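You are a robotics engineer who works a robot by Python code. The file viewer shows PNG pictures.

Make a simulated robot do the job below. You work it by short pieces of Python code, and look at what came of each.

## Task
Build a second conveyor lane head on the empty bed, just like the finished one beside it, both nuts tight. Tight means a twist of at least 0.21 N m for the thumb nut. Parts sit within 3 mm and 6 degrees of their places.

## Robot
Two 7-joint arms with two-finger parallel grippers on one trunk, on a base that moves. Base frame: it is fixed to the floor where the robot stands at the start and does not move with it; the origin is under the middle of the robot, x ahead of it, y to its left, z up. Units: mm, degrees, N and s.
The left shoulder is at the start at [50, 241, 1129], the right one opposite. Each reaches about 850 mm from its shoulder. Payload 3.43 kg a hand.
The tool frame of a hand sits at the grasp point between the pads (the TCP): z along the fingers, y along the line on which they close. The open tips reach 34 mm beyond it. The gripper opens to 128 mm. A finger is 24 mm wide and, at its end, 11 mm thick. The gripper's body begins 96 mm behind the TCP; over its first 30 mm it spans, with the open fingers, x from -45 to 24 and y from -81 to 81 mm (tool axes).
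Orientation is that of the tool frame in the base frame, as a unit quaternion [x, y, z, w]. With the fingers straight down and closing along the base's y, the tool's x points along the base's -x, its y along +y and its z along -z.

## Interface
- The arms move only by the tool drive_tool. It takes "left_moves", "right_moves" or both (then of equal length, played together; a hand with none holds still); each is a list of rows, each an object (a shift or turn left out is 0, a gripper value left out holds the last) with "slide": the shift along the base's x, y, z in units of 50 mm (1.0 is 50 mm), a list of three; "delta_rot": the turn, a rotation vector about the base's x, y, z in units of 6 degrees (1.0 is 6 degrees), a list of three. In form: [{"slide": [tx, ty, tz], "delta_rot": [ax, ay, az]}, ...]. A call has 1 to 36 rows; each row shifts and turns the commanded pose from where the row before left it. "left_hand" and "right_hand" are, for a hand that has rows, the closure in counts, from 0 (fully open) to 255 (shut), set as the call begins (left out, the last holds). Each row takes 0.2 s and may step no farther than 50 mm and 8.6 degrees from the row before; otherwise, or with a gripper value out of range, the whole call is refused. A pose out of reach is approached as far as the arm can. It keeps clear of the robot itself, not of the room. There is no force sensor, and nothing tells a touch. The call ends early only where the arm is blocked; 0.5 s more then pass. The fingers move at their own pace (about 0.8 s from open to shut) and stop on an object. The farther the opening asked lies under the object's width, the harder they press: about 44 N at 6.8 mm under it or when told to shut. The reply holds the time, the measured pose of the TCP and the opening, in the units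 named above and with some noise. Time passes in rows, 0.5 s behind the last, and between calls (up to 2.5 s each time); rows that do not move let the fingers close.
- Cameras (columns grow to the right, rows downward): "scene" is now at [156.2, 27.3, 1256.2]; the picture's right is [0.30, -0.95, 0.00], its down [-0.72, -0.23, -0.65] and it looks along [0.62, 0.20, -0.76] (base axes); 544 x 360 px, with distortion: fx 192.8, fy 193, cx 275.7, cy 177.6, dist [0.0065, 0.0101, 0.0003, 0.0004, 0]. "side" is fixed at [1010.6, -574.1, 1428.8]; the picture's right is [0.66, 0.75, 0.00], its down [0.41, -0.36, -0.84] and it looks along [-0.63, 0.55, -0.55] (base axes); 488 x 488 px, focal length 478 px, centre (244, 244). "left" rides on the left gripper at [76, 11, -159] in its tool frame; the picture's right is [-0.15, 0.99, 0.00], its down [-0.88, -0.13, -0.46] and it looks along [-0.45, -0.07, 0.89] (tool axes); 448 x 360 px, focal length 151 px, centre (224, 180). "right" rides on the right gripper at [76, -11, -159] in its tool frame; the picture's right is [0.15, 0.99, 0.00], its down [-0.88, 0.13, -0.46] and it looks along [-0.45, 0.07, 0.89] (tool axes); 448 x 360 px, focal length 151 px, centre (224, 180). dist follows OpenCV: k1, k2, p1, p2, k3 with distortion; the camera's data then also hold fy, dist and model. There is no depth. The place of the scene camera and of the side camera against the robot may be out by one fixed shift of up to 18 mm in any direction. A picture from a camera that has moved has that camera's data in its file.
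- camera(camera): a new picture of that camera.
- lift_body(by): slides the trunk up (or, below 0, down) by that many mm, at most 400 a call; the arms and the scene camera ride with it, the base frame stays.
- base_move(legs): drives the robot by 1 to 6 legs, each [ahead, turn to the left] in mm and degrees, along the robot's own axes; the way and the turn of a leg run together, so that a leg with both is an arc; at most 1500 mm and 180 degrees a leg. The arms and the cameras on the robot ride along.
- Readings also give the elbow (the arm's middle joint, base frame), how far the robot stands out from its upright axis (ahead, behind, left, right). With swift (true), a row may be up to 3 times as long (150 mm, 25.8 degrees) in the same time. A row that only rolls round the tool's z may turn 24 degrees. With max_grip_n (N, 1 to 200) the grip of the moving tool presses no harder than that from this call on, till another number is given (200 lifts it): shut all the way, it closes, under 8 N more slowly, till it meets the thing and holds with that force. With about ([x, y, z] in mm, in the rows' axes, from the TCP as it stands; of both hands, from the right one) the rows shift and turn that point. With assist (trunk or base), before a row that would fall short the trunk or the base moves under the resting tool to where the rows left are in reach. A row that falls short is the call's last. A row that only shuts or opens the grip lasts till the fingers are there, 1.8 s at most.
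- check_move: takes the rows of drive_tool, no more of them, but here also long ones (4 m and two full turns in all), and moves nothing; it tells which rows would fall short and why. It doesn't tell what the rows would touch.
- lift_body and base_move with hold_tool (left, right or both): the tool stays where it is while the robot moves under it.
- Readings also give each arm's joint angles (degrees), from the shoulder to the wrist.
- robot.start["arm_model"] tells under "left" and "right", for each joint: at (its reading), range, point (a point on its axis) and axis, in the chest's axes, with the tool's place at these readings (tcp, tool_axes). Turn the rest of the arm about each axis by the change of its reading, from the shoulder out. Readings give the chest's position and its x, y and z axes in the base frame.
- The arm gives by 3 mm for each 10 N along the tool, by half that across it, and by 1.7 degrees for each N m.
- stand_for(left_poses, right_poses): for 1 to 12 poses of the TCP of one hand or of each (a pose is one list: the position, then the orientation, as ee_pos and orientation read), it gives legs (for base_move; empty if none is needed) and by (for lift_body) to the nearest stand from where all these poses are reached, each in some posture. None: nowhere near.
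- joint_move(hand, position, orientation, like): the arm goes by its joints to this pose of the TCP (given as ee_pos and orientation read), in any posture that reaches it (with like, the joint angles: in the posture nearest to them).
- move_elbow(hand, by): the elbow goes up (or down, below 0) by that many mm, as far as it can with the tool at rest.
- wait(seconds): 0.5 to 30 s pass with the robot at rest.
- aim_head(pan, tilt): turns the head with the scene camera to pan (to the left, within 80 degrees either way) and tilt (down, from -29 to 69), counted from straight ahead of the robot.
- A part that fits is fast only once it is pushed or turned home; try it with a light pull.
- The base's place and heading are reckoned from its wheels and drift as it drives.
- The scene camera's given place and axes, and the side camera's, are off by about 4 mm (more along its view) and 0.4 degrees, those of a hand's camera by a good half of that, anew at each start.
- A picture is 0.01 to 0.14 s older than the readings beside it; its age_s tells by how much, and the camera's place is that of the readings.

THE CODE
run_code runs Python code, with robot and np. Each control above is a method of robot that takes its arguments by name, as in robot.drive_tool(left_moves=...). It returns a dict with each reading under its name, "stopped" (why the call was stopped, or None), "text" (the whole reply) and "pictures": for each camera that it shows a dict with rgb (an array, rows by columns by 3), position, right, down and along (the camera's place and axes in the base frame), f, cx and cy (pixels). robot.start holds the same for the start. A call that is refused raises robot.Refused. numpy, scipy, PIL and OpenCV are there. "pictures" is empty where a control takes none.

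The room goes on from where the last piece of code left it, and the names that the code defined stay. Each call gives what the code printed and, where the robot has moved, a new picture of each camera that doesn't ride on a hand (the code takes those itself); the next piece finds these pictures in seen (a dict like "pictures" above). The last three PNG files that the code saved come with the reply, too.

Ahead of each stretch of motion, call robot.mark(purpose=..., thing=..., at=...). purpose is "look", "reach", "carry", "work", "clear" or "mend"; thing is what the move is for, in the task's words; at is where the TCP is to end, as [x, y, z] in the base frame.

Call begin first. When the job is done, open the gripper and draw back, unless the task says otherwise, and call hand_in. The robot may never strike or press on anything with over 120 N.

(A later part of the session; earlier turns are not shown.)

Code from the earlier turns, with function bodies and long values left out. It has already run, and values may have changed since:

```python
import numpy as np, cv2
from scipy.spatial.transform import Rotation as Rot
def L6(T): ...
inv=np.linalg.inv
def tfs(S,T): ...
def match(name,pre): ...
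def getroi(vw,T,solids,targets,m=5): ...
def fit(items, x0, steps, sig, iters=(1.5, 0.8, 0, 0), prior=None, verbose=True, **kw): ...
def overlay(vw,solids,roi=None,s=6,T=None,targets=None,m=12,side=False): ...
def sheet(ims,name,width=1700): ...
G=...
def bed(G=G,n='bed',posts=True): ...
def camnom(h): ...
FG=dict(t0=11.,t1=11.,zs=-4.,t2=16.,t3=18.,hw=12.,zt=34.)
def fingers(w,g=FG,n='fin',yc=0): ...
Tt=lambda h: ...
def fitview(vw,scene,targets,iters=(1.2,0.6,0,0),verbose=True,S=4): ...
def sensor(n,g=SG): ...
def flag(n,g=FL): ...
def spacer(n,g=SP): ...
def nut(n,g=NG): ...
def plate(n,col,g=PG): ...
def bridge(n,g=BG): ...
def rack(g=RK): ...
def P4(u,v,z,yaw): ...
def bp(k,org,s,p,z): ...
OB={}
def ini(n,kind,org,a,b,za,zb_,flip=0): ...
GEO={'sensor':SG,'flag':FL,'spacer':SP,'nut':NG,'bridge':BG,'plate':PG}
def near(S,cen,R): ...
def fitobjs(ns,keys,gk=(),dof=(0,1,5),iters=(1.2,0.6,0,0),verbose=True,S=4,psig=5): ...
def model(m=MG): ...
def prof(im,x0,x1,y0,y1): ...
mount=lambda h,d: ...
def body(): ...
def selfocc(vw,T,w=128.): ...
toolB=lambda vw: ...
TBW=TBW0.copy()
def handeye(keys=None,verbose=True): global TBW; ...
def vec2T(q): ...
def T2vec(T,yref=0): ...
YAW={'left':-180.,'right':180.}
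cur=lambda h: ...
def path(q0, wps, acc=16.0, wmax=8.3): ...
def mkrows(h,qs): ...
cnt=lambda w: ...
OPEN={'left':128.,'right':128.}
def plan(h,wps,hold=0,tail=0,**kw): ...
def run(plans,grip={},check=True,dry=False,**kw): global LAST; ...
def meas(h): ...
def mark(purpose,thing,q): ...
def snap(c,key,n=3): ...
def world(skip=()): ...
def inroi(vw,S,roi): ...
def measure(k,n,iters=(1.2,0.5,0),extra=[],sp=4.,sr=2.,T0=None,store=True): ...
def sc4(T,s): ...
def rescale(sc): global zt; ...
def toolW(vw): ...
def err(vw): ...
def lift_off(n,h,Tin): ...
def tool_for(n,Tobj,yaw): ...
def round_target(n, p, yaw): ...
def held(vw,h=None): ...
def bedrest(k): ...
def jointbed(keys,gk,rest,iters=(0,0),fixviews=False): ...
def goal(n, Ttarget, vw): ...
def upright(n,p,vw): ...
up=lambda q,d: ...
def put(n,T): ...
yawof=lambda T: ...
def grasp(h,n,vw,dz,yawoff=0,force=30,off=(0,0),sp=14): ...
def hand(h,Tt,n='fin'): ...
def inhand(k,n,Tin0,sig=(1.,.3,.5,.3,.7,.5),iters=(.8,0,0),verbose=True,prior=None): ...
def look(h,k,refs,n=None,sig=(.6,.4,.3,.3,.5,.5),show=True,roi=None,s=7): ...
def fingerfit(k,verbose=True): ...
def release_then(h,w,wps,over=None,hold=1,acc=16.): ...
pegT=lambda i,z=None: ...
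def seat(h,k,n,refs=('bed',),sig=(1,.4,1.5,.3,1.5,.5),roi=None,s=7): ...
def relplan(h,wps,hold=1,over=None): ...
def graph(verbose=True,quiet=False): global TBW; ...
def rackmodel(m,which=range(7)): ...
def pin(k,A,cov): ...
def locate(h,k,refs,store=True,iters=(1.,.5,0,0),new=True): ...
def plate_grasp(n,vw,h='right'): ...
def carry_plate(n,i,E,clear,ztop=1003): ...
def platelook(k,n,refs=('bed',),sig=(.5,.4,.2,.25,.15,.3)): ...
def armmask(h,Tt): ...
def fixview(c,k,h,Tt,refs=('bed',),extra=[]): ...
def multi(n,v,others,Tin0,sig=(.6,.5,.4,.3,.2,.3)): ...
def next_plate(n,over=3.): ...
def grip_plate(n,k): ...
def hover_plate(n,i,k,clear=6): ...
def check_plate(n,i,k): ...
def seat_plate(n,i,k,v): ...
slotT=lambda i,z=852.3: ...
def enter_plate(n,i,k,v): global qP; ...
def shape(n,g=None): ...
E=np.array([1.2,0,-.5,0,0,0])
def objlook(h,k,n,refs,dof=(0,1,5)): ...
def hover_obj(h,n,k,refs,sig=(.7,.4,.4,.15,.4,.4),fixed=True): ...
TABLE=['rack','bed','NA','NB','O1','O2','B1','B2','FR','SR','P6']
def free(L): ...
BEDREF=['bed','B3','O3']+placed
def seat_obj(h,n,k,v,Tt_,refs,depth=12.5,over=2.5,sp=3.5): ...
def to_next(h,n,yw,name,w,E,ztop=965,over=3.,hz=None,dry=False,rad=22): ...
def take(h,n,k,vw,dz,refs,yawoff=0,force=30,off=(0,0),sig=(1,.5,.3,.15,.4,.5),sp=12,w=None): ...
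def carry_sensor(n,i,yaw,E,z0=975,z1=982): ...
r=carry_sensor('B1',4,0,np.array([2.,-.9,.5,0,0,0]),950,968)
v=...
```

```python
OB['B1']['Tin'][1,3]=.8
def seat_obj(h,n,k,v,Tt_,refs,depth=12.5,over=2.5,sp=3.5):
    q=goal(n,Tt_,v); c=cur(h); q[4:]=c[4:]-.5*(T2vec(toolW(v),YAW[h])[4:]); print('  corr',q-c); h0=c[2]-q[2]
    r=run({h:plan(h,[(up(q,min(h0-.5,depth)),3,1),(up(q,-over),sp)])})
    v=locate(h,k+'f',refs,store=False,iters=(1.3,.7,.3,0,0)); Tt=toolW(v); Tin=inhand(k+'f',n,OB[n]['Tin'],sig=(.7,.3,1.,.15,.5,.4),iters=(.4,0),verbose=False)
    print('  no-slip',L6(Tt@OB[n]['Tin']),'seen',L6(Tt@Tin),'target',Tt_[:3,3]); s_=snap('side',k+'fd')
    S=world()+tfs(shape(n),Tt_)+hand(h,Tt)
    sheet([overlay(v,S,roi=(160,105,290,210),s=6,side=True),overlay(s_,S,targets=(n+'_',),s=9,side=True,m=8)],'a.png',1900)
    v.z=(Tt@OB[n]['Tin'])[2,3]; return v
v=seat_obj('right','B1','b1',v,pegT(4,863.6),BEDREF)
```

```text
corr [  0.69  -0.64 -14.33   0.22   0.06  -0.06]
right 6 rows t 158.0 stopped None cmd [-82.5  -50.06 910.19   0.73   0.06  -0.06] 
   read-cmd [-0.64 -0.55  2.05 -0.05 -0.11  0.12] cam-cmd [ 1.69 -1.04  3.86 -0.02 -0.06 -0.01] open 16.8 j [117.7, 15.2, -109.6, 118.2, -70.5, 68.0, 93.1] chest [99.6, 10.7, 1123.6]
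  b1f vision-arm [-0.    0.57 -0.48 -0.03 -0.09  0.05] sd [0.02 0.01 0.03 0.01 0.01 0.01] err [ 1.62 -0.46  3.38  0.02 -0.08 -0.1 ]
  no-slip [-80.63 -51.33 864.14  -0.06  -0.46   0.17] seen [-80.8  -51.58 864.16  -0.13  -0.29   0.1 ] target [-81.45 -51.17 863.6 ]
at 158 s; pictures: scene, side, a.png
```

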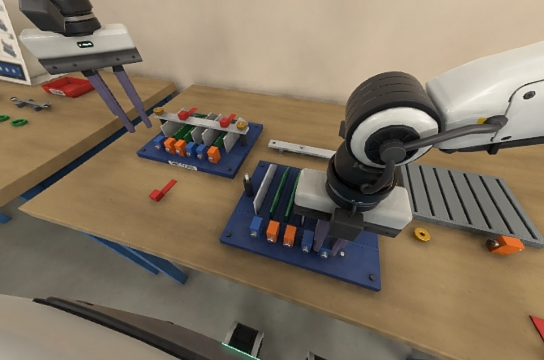

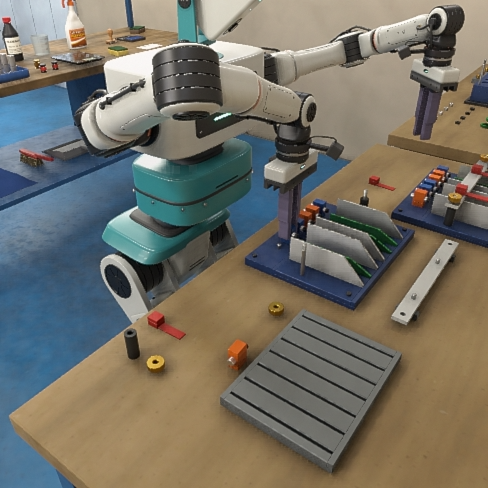

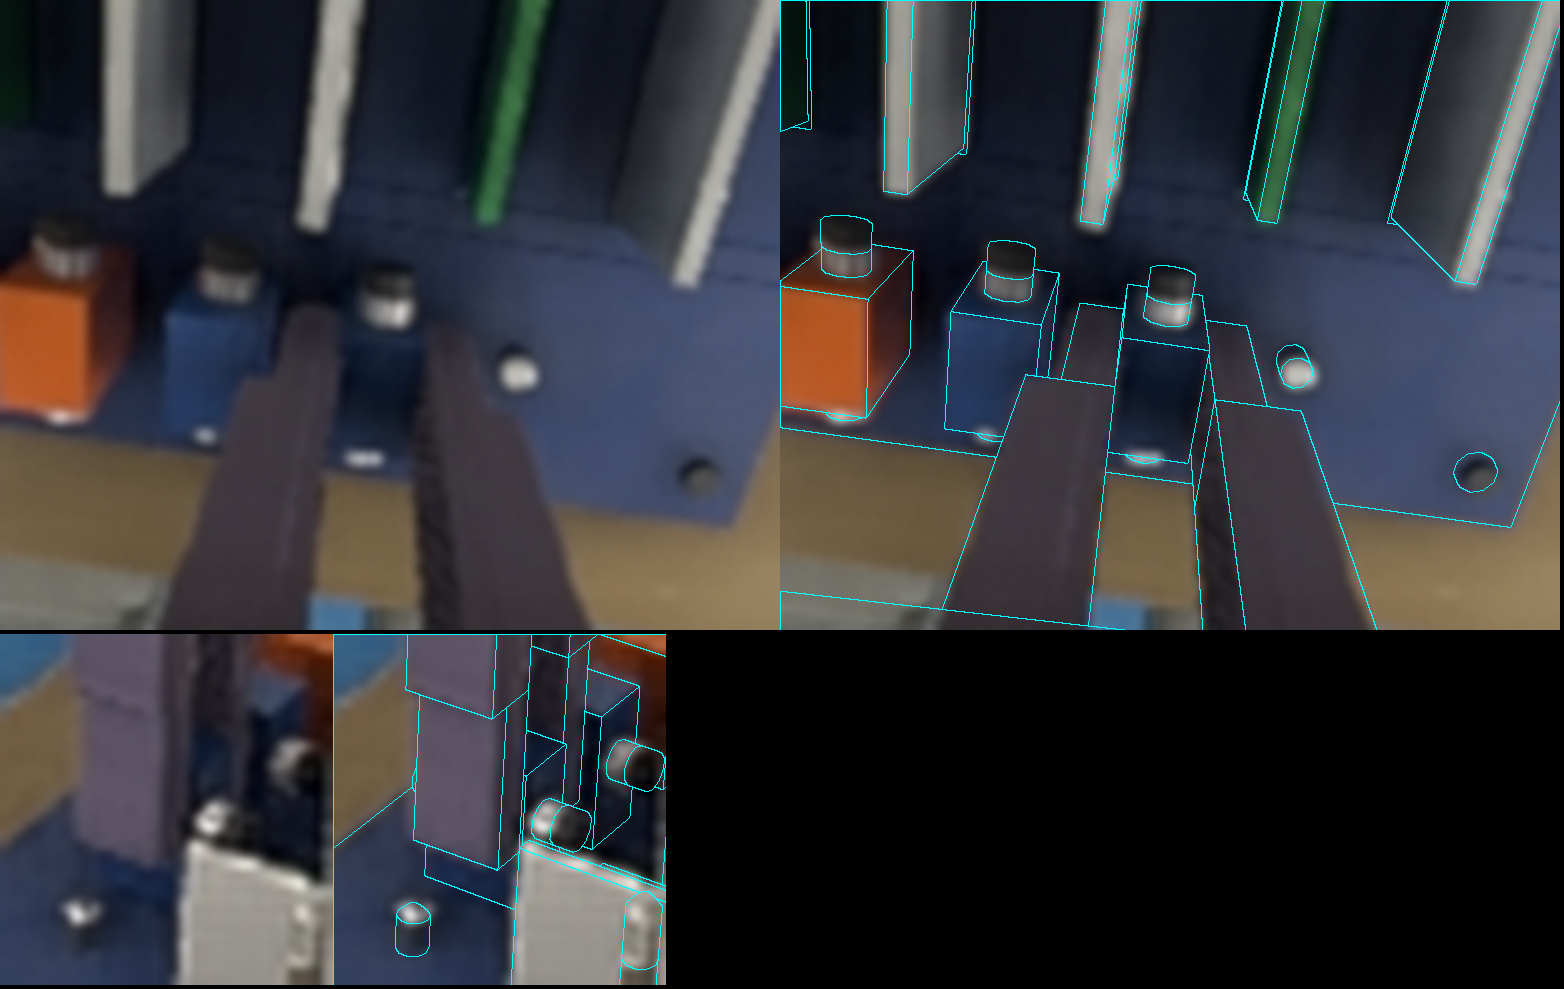

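```python
import inspect
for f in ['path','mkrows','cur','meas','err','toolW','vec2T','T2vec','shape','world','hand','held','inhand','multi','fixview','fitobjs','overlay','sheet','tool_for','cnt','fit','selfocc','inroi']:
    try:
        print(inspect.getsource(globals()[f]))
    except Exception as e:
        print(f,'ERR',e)
for n,o in OB.items(): print(n,o['kind'],L6(o['T']),o.get('held'))
print(G); print(GEO); print('E',E, 'TABLE',TABLE,'BEDREF',BEDREF)
```

```text
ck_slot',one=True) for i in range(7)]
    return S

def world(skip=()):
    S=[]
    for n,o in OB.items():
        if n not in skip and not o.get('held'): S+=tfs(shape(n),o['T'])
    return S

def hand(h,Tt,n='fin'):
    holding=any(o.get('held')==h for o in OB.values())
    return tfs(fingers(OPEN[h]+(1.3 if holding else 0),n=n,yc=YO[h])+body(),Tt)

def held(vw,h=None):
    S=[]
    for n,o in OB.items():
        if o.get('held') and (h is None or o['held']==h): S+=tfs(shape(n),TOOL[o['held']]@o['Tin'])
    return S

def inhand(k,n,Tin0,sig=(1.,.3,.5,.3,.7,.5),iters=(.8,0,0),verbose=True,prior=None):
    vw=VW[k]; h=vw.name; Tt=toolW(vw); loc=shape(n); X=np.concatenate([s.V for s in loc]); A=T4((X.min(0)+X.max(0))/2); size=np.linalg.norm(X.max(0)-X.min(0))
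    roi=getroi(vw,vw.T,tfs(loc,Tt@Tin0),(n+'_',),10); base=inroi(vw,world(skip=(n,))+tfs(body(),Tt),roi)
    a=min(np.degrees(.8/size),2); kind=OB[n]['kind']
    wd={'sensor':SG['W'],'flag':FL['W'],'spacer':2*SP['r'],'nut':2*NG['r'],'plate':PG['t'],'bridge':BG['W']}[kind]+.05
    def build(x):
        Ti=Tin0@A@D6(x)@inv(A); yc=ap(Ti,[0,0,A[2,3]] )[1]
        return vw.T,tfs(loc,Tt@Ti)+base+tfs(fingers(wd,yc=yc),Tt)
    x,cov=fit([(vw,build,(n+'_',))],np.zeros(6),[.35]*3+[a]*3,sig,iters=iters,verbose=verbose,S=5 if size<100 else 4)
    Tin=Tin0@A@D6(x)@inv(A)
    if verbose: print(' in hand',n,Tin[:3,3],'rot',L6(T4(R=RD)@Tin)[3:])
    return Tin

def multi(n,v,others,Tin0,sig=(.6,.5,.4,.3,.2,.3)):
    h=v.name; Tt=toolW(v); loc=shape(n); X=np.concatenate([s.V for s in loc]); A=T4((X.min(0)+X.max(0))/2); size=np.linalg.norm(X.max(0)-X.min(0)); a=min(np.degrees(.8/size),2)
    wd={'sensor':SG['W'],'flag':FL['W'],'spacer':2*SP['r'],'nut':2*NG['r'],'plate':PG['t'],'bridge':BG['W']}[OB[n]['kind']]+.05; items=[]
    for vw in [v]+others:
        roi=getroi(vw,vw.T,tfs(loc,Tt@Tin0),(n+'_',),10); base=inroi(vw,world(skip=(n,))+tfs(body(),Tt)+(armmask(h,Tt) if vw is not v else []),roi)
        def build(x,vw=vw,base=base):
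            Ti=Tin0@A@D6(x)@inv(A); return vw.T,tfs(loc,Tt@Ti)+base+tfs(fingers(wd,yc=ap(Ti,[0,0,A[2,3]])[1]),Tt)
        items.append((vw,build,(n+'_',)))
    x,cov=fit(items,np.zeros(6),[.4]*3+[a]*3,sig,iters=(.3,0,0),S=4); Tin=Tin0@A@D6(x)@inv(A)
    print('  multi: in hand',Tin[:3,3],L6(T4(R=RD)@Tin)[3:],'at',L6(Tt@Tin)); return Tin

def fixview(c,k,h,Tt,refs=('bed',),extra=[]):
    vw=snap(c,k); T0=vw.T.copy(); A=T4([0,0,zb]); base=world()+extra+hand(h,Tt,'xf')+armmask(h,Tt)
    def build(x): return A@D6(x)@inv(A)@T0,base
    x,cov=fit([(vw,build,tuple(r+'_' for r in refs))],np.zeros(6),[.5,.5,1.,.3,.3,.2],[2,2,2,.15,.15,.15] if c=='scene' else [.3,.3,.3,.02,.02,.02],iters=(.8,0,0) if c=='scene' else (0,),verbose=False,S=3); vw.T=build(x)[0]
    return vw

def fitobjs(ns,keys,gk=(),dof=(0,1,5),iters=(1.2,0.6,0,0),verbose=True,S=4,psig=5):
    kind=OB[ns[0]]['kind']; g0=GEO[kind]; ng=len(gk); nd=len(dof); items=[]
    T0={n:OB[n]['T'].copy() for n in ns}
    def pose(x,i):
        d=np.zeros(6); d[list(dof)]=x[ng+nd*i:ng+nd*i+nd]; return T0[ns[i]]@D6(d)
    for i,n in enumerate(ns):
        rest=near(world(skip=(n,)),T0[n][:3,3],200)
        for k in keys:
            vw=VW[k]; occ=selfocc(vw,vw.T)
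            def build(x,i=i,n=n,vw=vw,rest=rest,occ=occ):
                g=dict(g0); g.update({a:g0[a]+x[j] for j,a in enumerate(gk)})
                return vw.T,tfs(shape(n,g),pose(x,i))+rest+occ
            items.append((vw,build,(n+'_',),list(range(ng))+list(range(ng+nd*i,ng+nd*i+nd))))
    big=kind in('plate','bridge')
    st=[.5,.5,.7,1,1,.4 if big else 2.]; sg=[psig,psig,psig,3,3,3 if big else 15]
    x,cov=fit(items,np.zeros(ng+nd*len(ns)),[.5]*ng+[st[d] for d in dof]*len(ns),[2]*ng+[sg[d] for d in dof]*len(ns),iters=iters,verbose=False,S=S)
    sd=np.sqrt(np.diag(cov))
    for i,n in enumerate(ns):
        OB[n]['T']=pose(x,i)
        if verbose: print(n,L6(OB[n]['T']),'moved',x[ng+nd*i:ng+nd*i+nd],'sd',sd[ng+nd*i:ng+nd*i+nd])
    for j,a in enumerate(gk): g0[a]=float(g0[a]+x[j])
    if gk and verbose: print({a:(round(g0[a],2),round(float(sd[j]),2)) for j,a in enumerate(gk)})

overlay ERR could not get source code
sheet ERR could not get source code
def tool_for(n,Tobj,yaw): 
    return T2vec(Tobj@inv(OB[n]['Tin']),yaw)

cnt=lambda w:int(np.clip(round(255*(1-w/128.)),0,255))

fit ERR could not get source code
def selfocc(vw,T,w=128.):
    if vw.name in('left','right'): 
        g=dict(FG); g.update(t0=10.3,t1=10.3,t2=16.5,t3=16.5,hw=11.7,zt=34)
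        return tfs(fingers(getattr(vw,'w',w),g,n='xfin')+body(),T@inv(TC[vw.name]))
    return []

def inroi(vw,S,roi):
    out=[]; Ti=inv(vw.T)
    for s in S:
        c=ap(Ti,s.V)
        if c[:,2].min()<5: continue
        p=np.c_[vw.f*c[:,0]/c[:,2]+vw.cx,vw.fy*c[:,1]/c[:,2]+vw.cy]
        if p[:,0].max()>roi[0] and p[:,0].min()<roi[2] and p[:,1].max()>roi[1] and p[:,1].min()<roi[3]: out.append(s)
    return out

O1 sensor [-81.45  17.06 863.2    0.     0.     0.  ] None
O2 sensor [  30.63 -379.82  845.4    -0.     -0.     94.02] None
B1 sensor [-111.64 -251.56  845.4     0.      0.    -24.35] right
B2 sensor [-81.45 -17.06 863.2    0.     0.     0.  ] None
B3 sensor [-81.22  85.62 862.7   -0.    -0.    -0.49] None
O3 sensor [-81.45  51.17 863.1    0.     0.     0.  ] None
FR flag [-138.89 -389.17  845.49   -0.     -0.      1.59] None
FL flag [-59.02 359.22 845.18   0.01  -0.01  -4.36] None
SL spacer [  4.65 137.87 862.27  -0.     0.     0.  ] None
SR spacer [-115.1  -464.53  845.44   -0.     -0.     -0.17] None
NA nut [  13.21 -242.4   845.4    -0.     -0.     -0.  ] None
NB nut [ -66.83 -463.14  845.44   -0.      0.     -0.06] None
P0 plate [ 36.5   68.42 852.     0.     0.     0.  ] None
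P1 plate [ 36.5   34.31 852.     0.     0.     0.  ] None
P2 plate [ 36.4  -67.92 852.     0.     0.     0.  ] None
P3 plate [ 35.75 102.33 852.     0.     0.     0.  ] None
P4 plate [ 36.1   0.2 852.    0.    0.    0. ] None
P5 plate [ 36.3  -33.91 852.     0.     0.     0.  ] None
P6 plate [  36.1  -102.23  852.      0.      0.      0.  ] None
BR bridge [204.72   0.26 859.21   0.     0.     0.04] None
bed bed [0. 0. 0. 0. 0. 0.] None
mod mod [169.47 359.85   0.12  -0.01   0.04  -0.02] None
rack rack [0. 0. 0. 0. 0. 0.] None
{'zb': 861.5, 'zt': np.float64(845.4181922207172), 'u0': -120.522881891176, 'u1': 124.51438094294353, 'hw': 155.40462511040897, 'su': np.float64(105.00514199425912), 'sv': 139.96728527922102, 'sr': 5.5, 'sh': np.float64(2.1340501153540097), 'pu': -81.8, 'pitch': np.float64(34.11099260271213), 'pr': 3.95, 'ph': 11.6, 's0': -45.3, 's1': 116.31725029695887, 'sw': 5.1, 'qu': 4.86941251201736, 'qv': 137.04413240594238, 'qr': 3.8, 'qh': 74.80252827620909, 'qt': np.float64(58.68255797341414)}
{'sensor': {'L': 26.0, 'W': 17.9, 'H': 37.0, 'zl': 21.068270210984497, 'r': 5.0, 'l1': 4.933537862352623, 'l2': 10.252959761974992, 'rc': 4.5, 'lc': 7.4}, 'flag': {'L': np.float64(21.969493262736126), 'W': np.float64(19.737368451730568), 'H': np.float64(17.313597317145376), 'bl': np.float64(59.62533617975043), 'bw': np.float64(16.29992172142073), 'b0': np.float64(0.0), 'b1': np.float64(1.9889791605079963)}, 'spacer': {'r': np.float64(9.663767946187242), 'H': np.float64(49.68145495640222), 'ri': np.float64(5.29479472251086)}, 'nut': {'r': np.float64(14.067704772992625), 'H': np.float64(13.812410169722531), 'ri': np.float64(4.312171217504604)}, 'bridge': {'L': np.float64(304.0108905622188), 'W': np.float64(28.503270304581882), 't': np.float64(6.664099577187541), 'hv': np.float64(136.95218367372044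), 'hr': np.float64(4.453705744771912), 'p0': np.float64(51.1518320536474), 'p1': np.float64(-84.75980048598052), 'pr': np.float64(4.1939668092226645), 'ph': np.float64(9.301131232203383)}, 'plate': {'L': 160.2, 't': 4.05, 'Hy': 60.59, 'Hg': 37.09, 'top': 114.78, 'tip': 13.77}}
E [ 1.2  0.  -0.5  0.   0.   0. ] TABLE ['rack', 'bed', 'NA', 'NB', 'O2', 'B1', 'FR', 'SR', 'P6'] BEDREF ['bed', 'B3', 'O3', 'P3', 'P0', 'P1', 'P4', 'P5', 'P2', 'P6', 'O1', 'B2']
at 158 s; pictures: none, as the robot has not moved
```

```python
put('B1',pegT(4,863.2)); BEDREF.append('B1'); TABLE.remove('B1')
r=to_next('right','O2',94,'orange sensor',22.5,E,ztop=975,over=3.4)
if r is not None: v=objlook('right','O2a','O2',TABLE)
```

```text
right 19 rows t 162.2 stopped None cmd [  29.43 -379.82  926.92   94.      0.      0.  ] 
   read-cmd [-1.42 -1.02 -1.43 -0.04 -0.03  0.22] cam-cmd [-0.16 -0.93 -0.46 -0.07  0.04  0.12] open 22.9 j [111.1, 66.4, -107.9, 105.2, -81.5, 89.4, -57.2] chest [99.7, 11.9, 1121.0]
  O2a vision-arm [-0.59  1.23 -1.27  0.04  0.49  0.13] sd [0.03 0.02 0.03 0.02 0.02 0.01] err [-0.36  0.28 -1.74  0.05  0.08  0.61]
O2 [  30.22 -379.15  845.4    -0.     -0.     92.48] moved [ 0.7   0.36 -1.54] sd [0.12 0.17 0.53]
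at 162 s; pictures: scene, side, a.png
```

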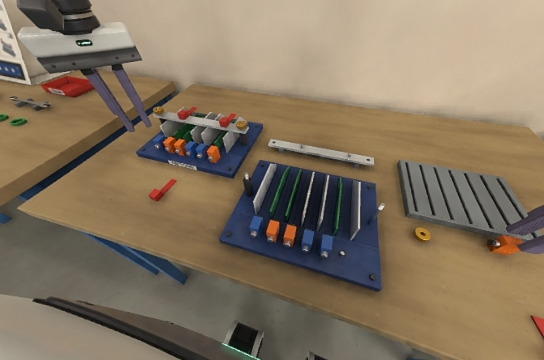

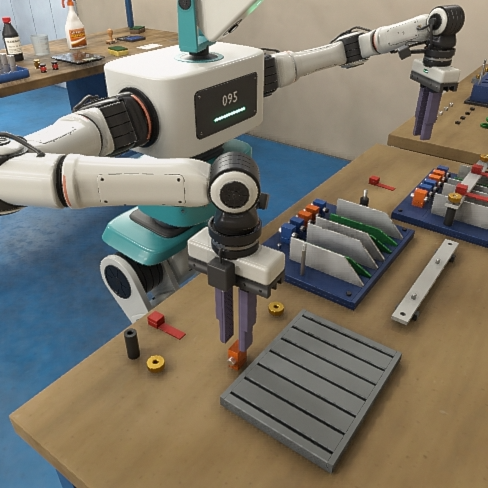

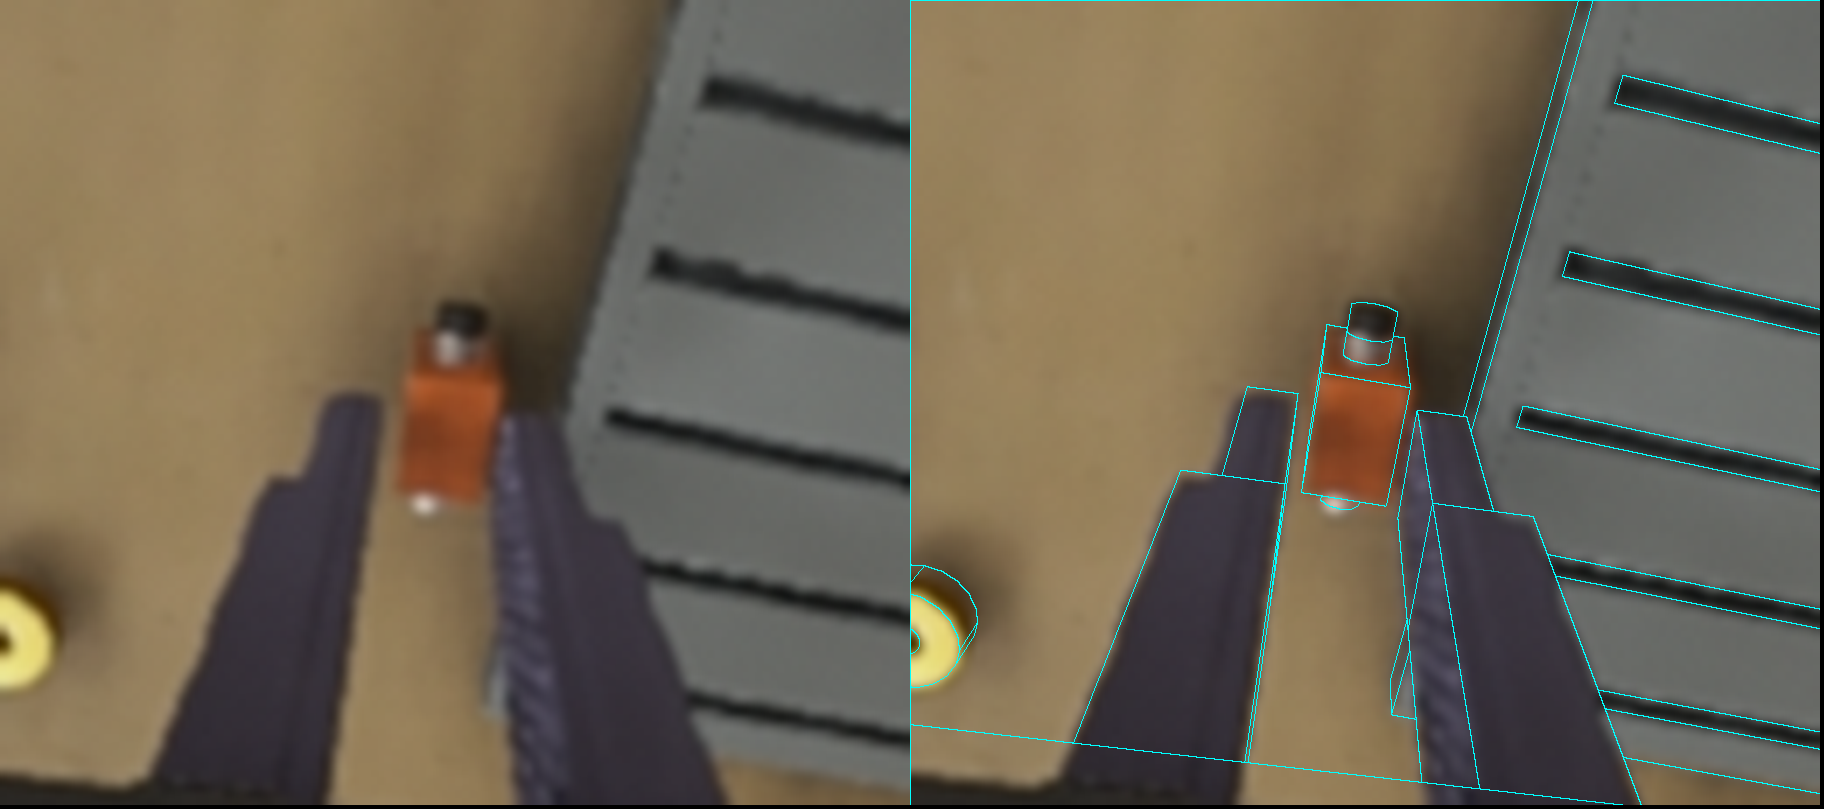

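```python
v=take('right','O2','O2b',v,14,TABLE,w=24)
Tt=toolW(v)
sheet([overlay(v,world()+held(v,'right')+hand('right',Tt),roi=(160,100,290,215),s=7,side=True)],'a.png',1900)
```

```text
right 5 rows t 164.3 stopped None cmd [  29.98 -379.45  895.14   92.43   -0.08   -0.61] 
   read-cmd [ 1.3  -0.42 -0.55 -0.02 -0.25  0.29] cam-cmd [ 0.61 -0.44 -0.56 -0.09 -0.25  0.2 ] open 24.6 j [107.4, 66.4, -109.0, 106.0, -84.6, 85.1, -54.9] chest [99.7, 11.9, 1121.0]
right 1 rows t 165.1 stopped None cmd [  29.98 -379.45  895.14   92.43   -0.08   -0.61] 
   read-cmd [ 1.06 -0.57 -0.45 -0.18 -0.04 -0.14] cam-cmd [ 0.85  0.63  1.1  -0.07 -0.17 -0.07] open 17.0 j [107.5, 66.8, -109.0, 106.3, -84.9, 84.9, -54.8] chest [99.6, 11.9, 1121.0]
  O2b vision-arm [-0.38  0.47 -2.26  0.25  0.19  0.18] sd [0.03 0.02 0.03 0.02 0.01 0.01] err [ 0.62  0.9  -1.16  0.11  0.09  0.12]
  expected [-0.58 -0.82 48.57] [ 0.48 -0.01 -0.06]
 fit [-0.08  0.49  0.03 -0.02 -0.09 -0.56] sd [0.16 0.15 0.28 0.15 0.35 0.37] last 0.05 [(4.1, 545)]
 in hand O2 [-0.63  0.1  48.54] rot [ 0.46 -0.09 -0.56]
at 165 s; pictures: scene, side, a.png
```

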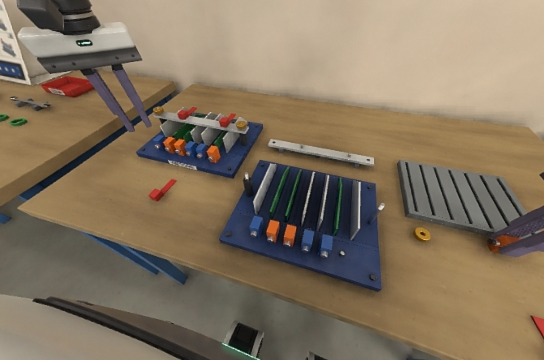

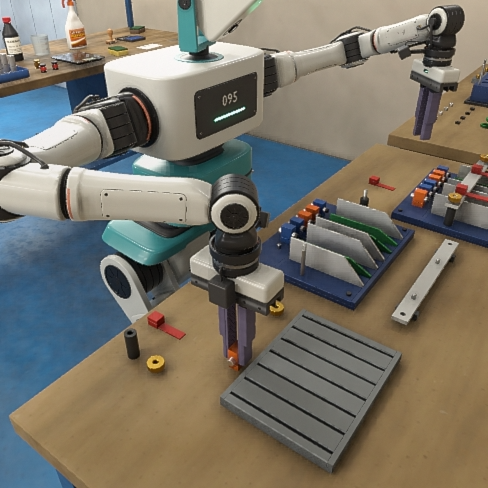

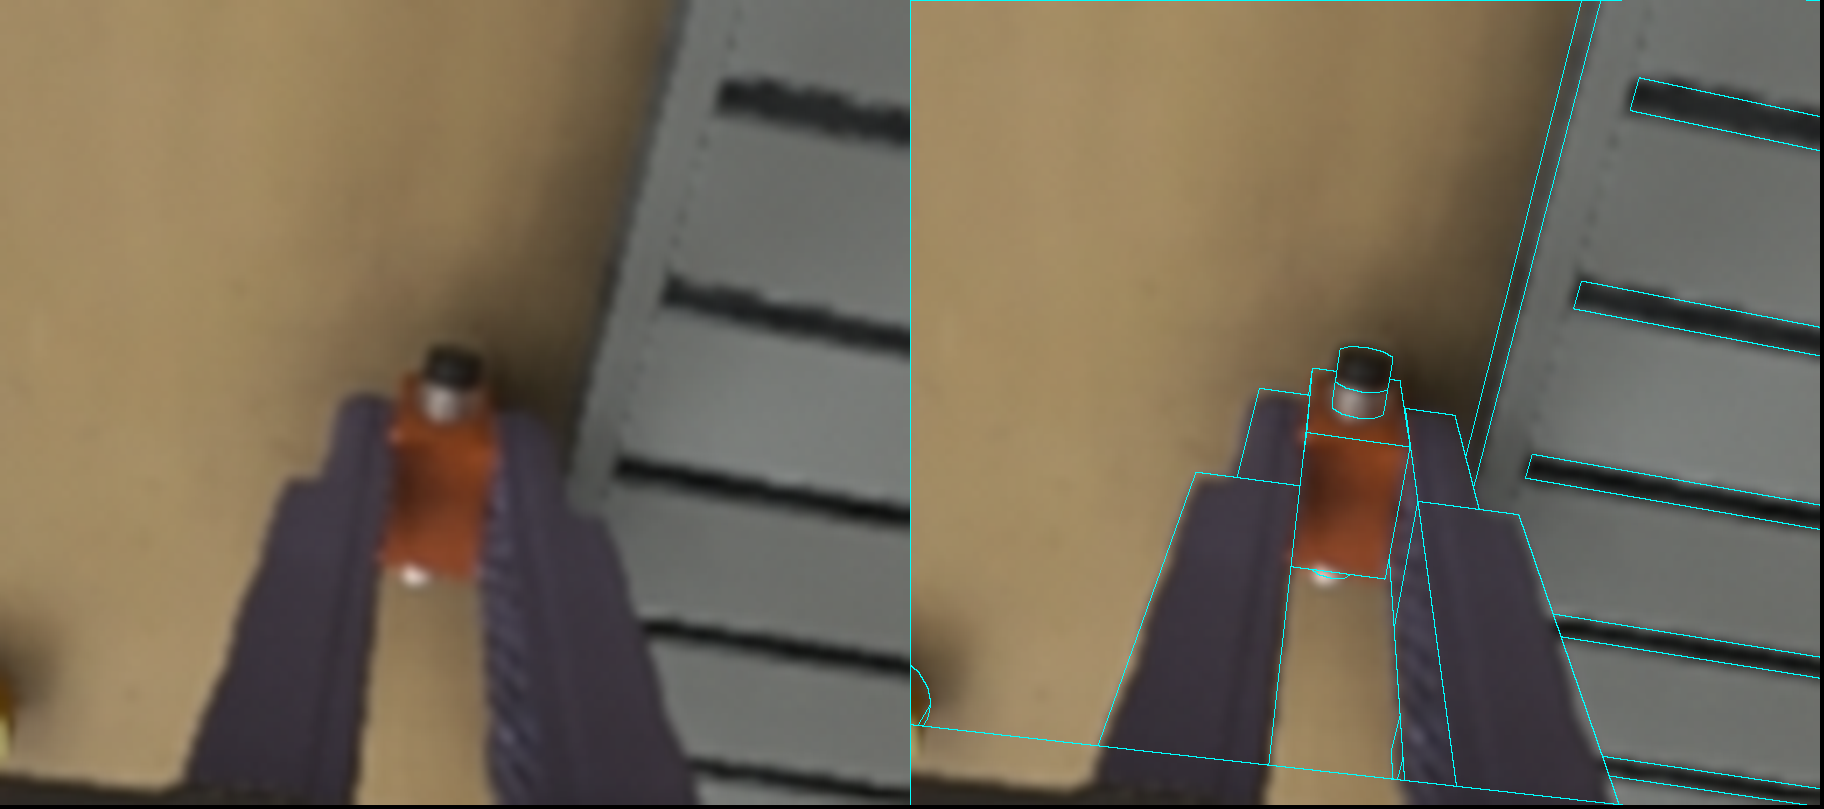

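```python
TABLE.remove('O2')
r=carry_sensor('O2',5,0,E)
if r is not None: v=hover_obj('right','O2','O2',BEDREF)
```

```text
right 17 rows t 169.0 stopped None cmd [-81.94 -84.78 927.34   0.56   0.     0.  ] 
   read-cmd [ 0.59  0.24 -0.18  0.01  0.07  0.05] cam-cmd [ 1.57 -0.67 -0.34  0.03  0.01  0.02] open 17.0 j [116.8, 23.1, -107.6, 122.3, -71.9, 72.0, 91.2] chest [99.7, 12.0, 1127.5]
  O2c vision-arm [ 0.62  0.05  1.19 -0.12 -0.17  0.03] sd [0.03 0.01 0.04 0.01 0.01 0.01] err [ 2.06 -0.53  0.85  0.06 -0.11 -0.14]
 fit [-0.52 -0.42 -0.32 -0.02  0.17  0.21] sd [0.1  0.09 0.18 0.14 0.28 0.26] last 0.13 [(3.1, 544), (4.6, 283), (4.6, 344)]
  multi: in hand [-1.22  0.52 48.87] [ 0.44  0.08 -0.36] at [-80.97 -85.93 879.32   0.33  -0.06   0.26]
at 169 s; pictures: scene, side, a.png
```

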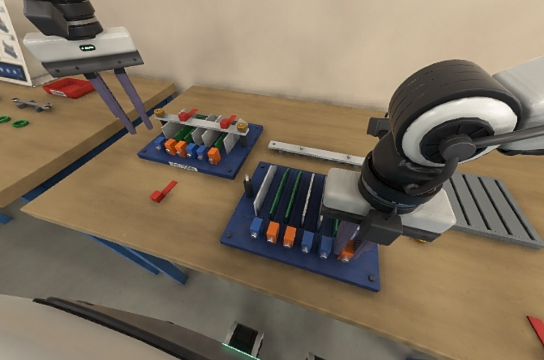

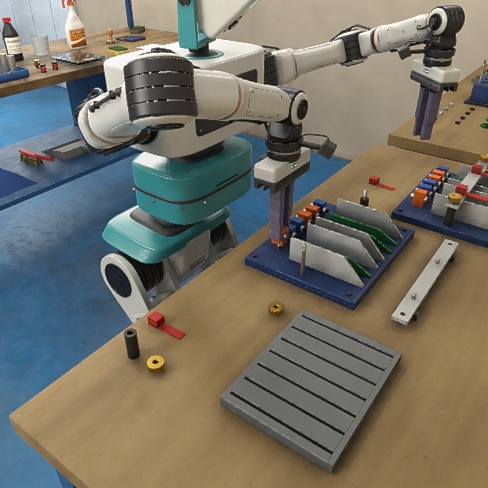

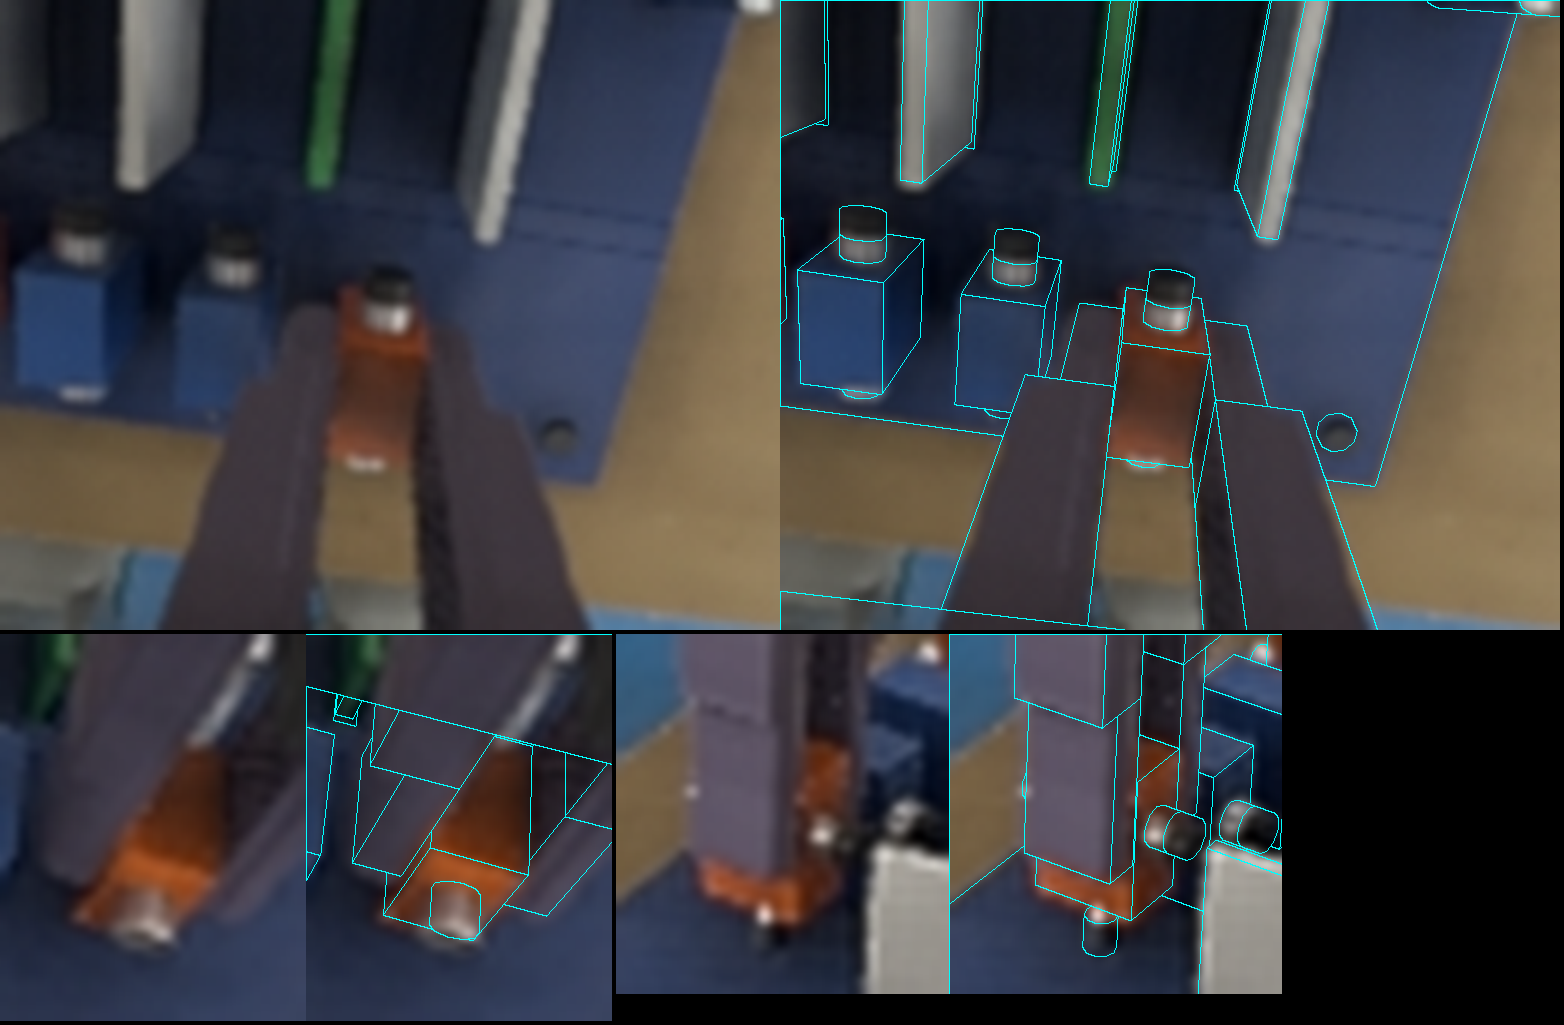

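```python
v=seat_obj('right','O2','O2',v,pegT(5,863.6),BEDREF)
print(v.z, err(v))
```

```text
corr [ -0.42   0.93 -15.73  -0.26   0.06   0.07]
right 6 rows t 170.4 stopped None cmd [-82.36 -83.85 909.11   0.3    0.06   0.07] 
   read-cmd [ 0.74 -0.95  4.75  0.27  0.02  0.09] cam-cmd [ 3.1  -2.14  4.18  0.24 -0.06 -0.06] open 17.0 j [115.7, 22.2, -109.7, 122.5, -74.0, 69.9, 92.0] chest [99.9, 11.1, 1129.6]
  O2f vision-arm [-0.02  1.1   0.71 -0.17 -0.04  0.12] sd [0.03 0.01 0.03 0.01 0.01 0.01] err [ 3.05 -0.91  4.89  0.37 -0.23 -0.1 ]
  no-slip [-80.5  -85.44 865.14   0.26   0.05   0.31] seen [-80.82 -85.59 864.93   0.23   0.31   0.32] target [-81.45 -85.28 863.6 ]
865.1359344679079 [ 3.05 -0.91  4.89  0.37 -0.23 -0.1 ]
at 170 s; pictures: scene, side, a.png
```

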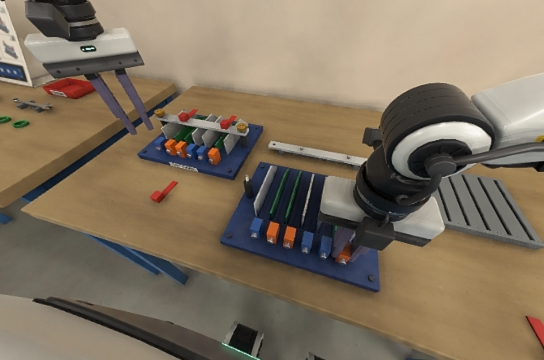

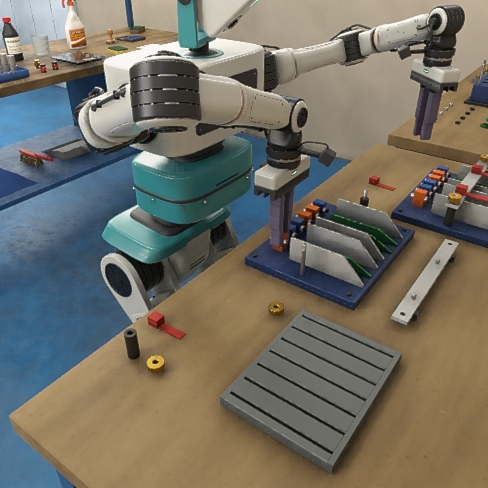

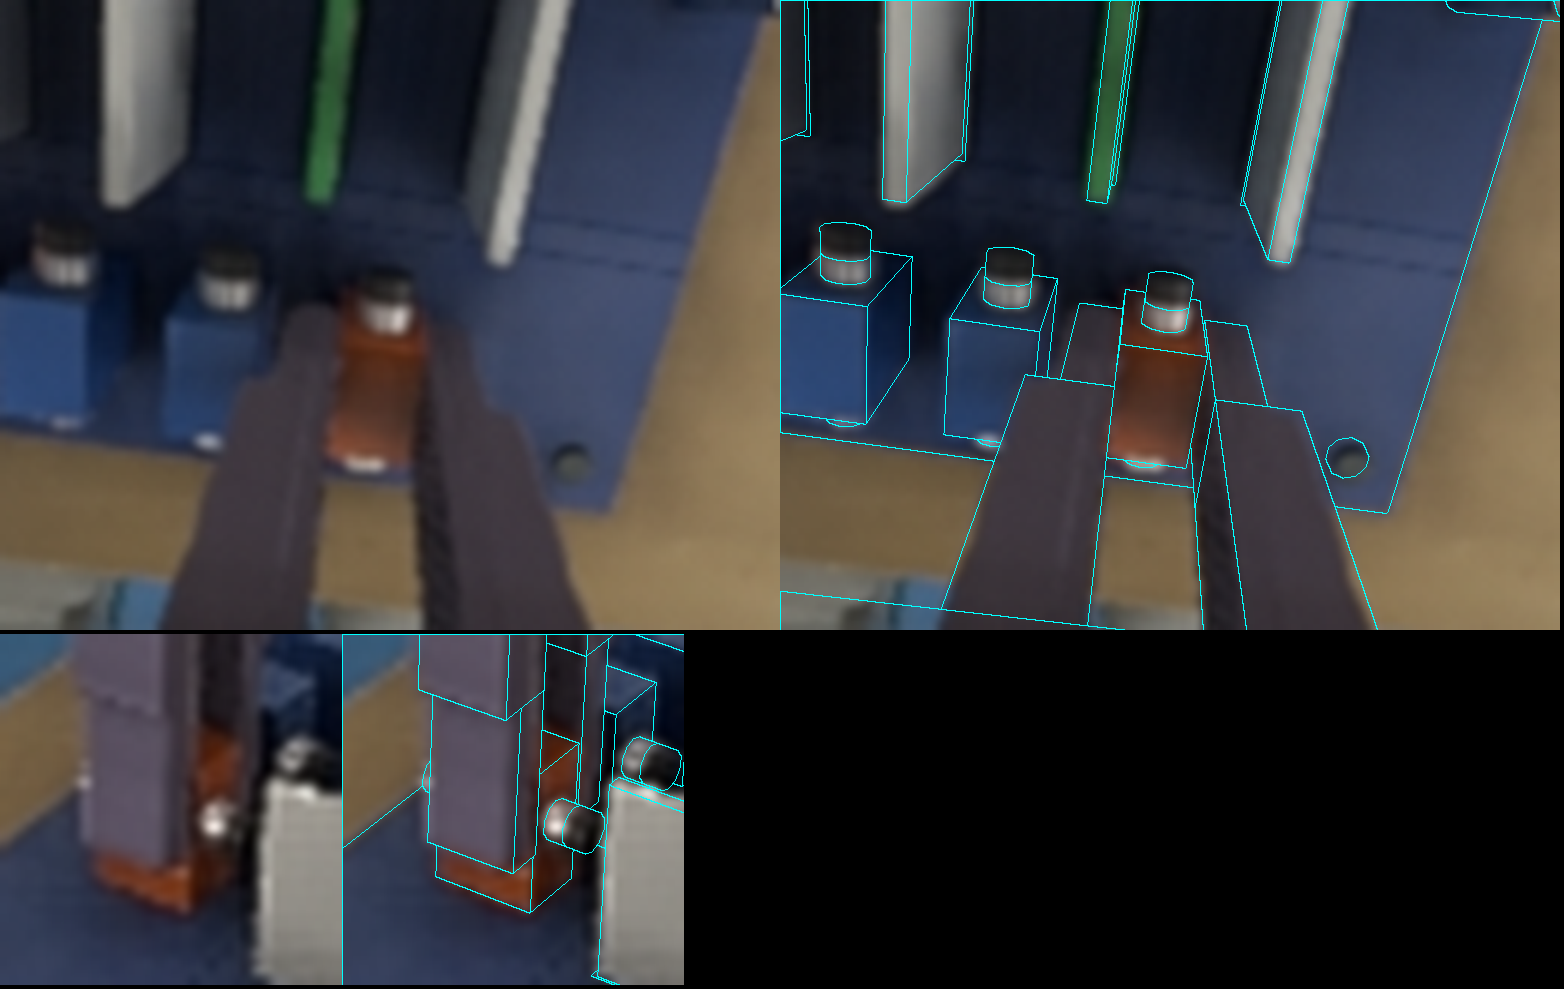

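```python
put('O2',pegT(5,863.4)); BEDREF.append('O2')
if 'P6' in TABLE: TABLE.remove('P6')
print(FG)
E2=np.array([.3,0,-1.,0,0,0])
r=to_next('right','SR',50,'spacer',22.5,E2,ztop=975,over=4.,dry=True)
for yw in (0,90):
    q=np.array([4.87,-137.04,936.3+6+24+34,yw,0,0]); T=TBW@vec2T(q)
    print(yw,robot.stand_for(right_poses=[list(map(float,T[:3,3]))+list(map(float,Rot.from_matrix(T[:3,:3]).as_quat()))]))
```

```text
{'t0': 9.621558011672436, 't1': 9.621558011672436, 'zs': -9.604909060467584, 't2': 15.878047972891013, 't3': 16.337155279315088, 'hw': 11.498354659829099, 'zt': 34.0}
16 rows: every row is in reach
0 {'stopped': None, 'text': 'legs: []\nby: 0.0', 'legs': [], 'by': 0.0, 'pictures': {}}
90 {'stopped': None, 'text': 'legs: []\nby: 0.0', 'legs': [], 'by': 0.0, 'pictures': {}}
at 170 s; pictures: scene, side
```

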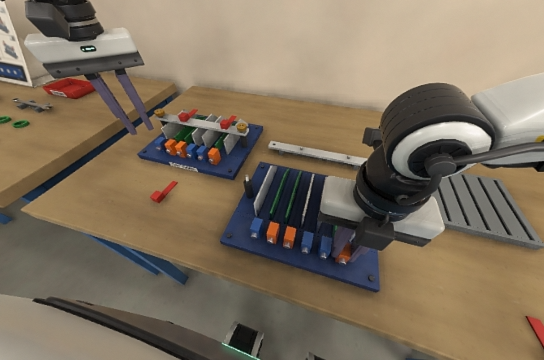

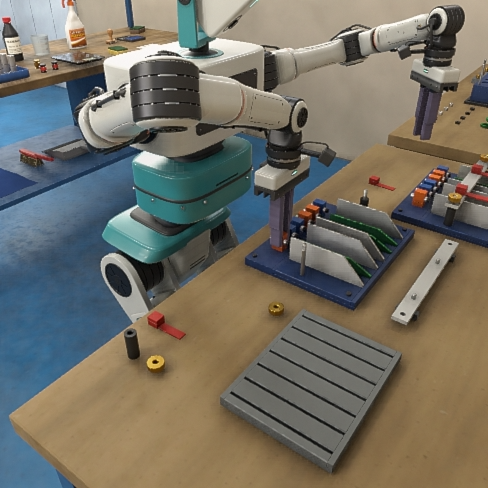

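```python
r=to_next('right','SR',0,'spacer',22.5,E2,ztop=975,over=4.)
if r is not None: v=objlook('right','SRa','SR',TABLE,dof=(0,1))
```

```text
right 16 rows t 174.0 stopped None cmd [-115.4  -464.53  940.42    0.      0.      0.  ] 
   read-cmd [-0.4  -2.12  0.39  0.1   0.08  0.16] cam-cmd [ 2.27 -1.81  0.96  0.15  0.15  0.14] open 22.8 j [124.1, 100.0, -108.9, 125.0, -85.8, 105.4, 25.6] chest [100.5, 11.6, 1125.3]
  SRa vision-arm [-0.92  0.87 -1.44  0.09 -0.25  0.08] sd [0.07 0.06 0.16 0.03 0.05 0.02] err [ 1.15 -1.01 -0.49  0.23  0.24 -0.11]
SR [-115.06 -464.58  845.44   -0.     -0.     -0.17] moved [ 0.04 -0.05] sd [0.1  0.09]
at 174 s; pictures: scene, side, a.png
```

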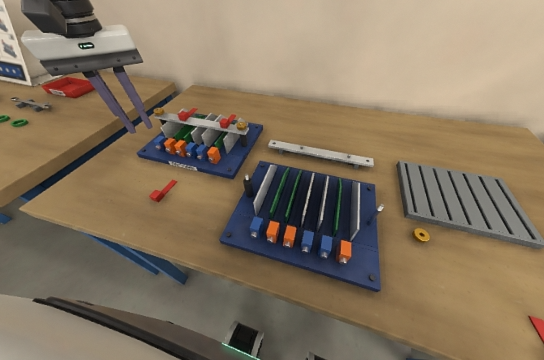

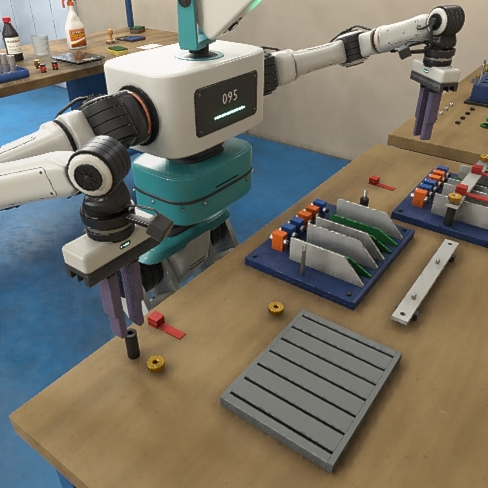

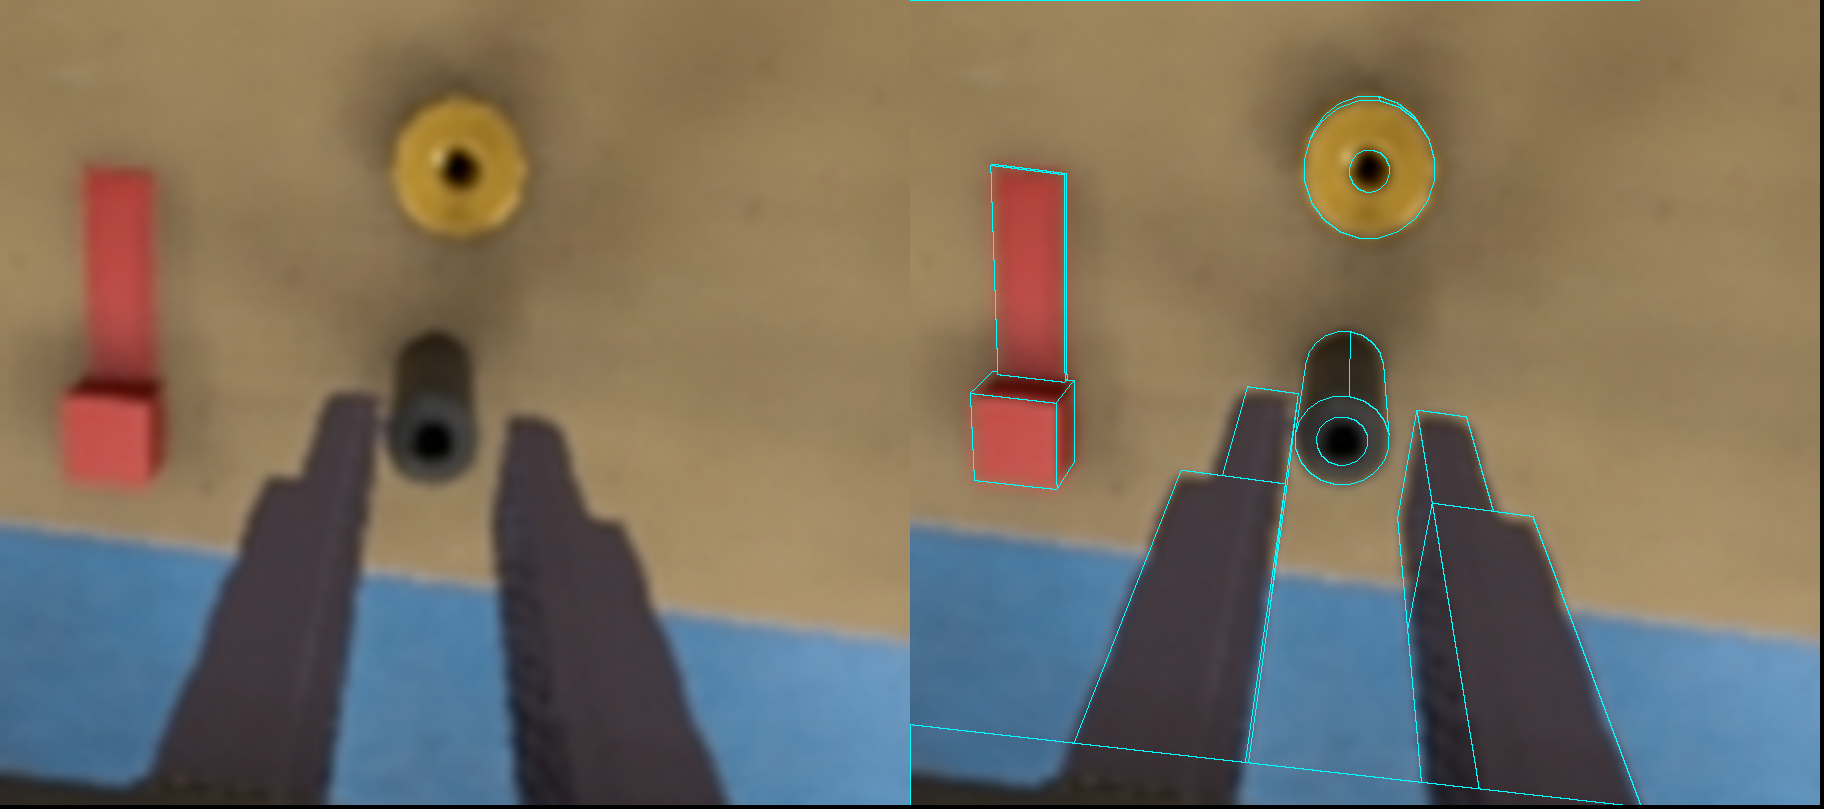

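```python
v=take('right','SR','SRb',v,24,TABLE,w=33,sp=11)
Tt=toolW(v)
sheet([overlay(v,world()+held(v,'right')+hand('right',Tt),roi=(160,100,290,215),s=7,side=True)],'a.png',1900)
```

```text
right 5 rows t 175.5 stopped None cmd [-116.22 -462.97  903.92    0.     -0.24    0.11] 
   read-cmd [ 0.67 -1.11  0.89  0.1   0.32  0.05] cam-cmd [ 2.15 -2.46 -0.24  0.26  0.31 -0.05] open 33.0 j [119.7, 101.7, -112.1, 126.4, -90.3, 99.1, 25.0] chest [100.5, 11.6, 1125.3]
right 1 rows t 177.3 stopped None cmd [-116.22 -462.97  903.92    0.     -0.24    0.11] 
   read-cmd [ 0.64 -1.2   0.89  0.1   0.32  0.05] cam-cmd [ 2.11 -2.56 -0.18  0.24  0.3  -0.08] open 17.9 j [122.2, 101.9, -114.0, 126.4, -90.4, 99.9, 25.0] chest [100.7, 11.8, 1123.5]
  SRb vision-arm [-1.73  1.65 -0.21  0.09  0.04 -0.08] sd [0.08 0.07 0.24 0.08 0.08 0.02] err [ 0.42 -0.98 -0.38  0.17  0.39 -0.05]
  expected [ 0.81  0.79 58.1 ] [-0.15 -0.07 -0.34]
 fit [-0.57  0.04  0.03 -0.04 -0.12  0.01] sd [0.15 0.08 0.27 0.13 0.24 0.5 ] last 0.07 [(2.2, 517)]
 in hand SR [ 0.29  0.57 58.07] rot [-0.19 -0.19 -0.33]
at 177 s; pictures: scene, side, a.png
```

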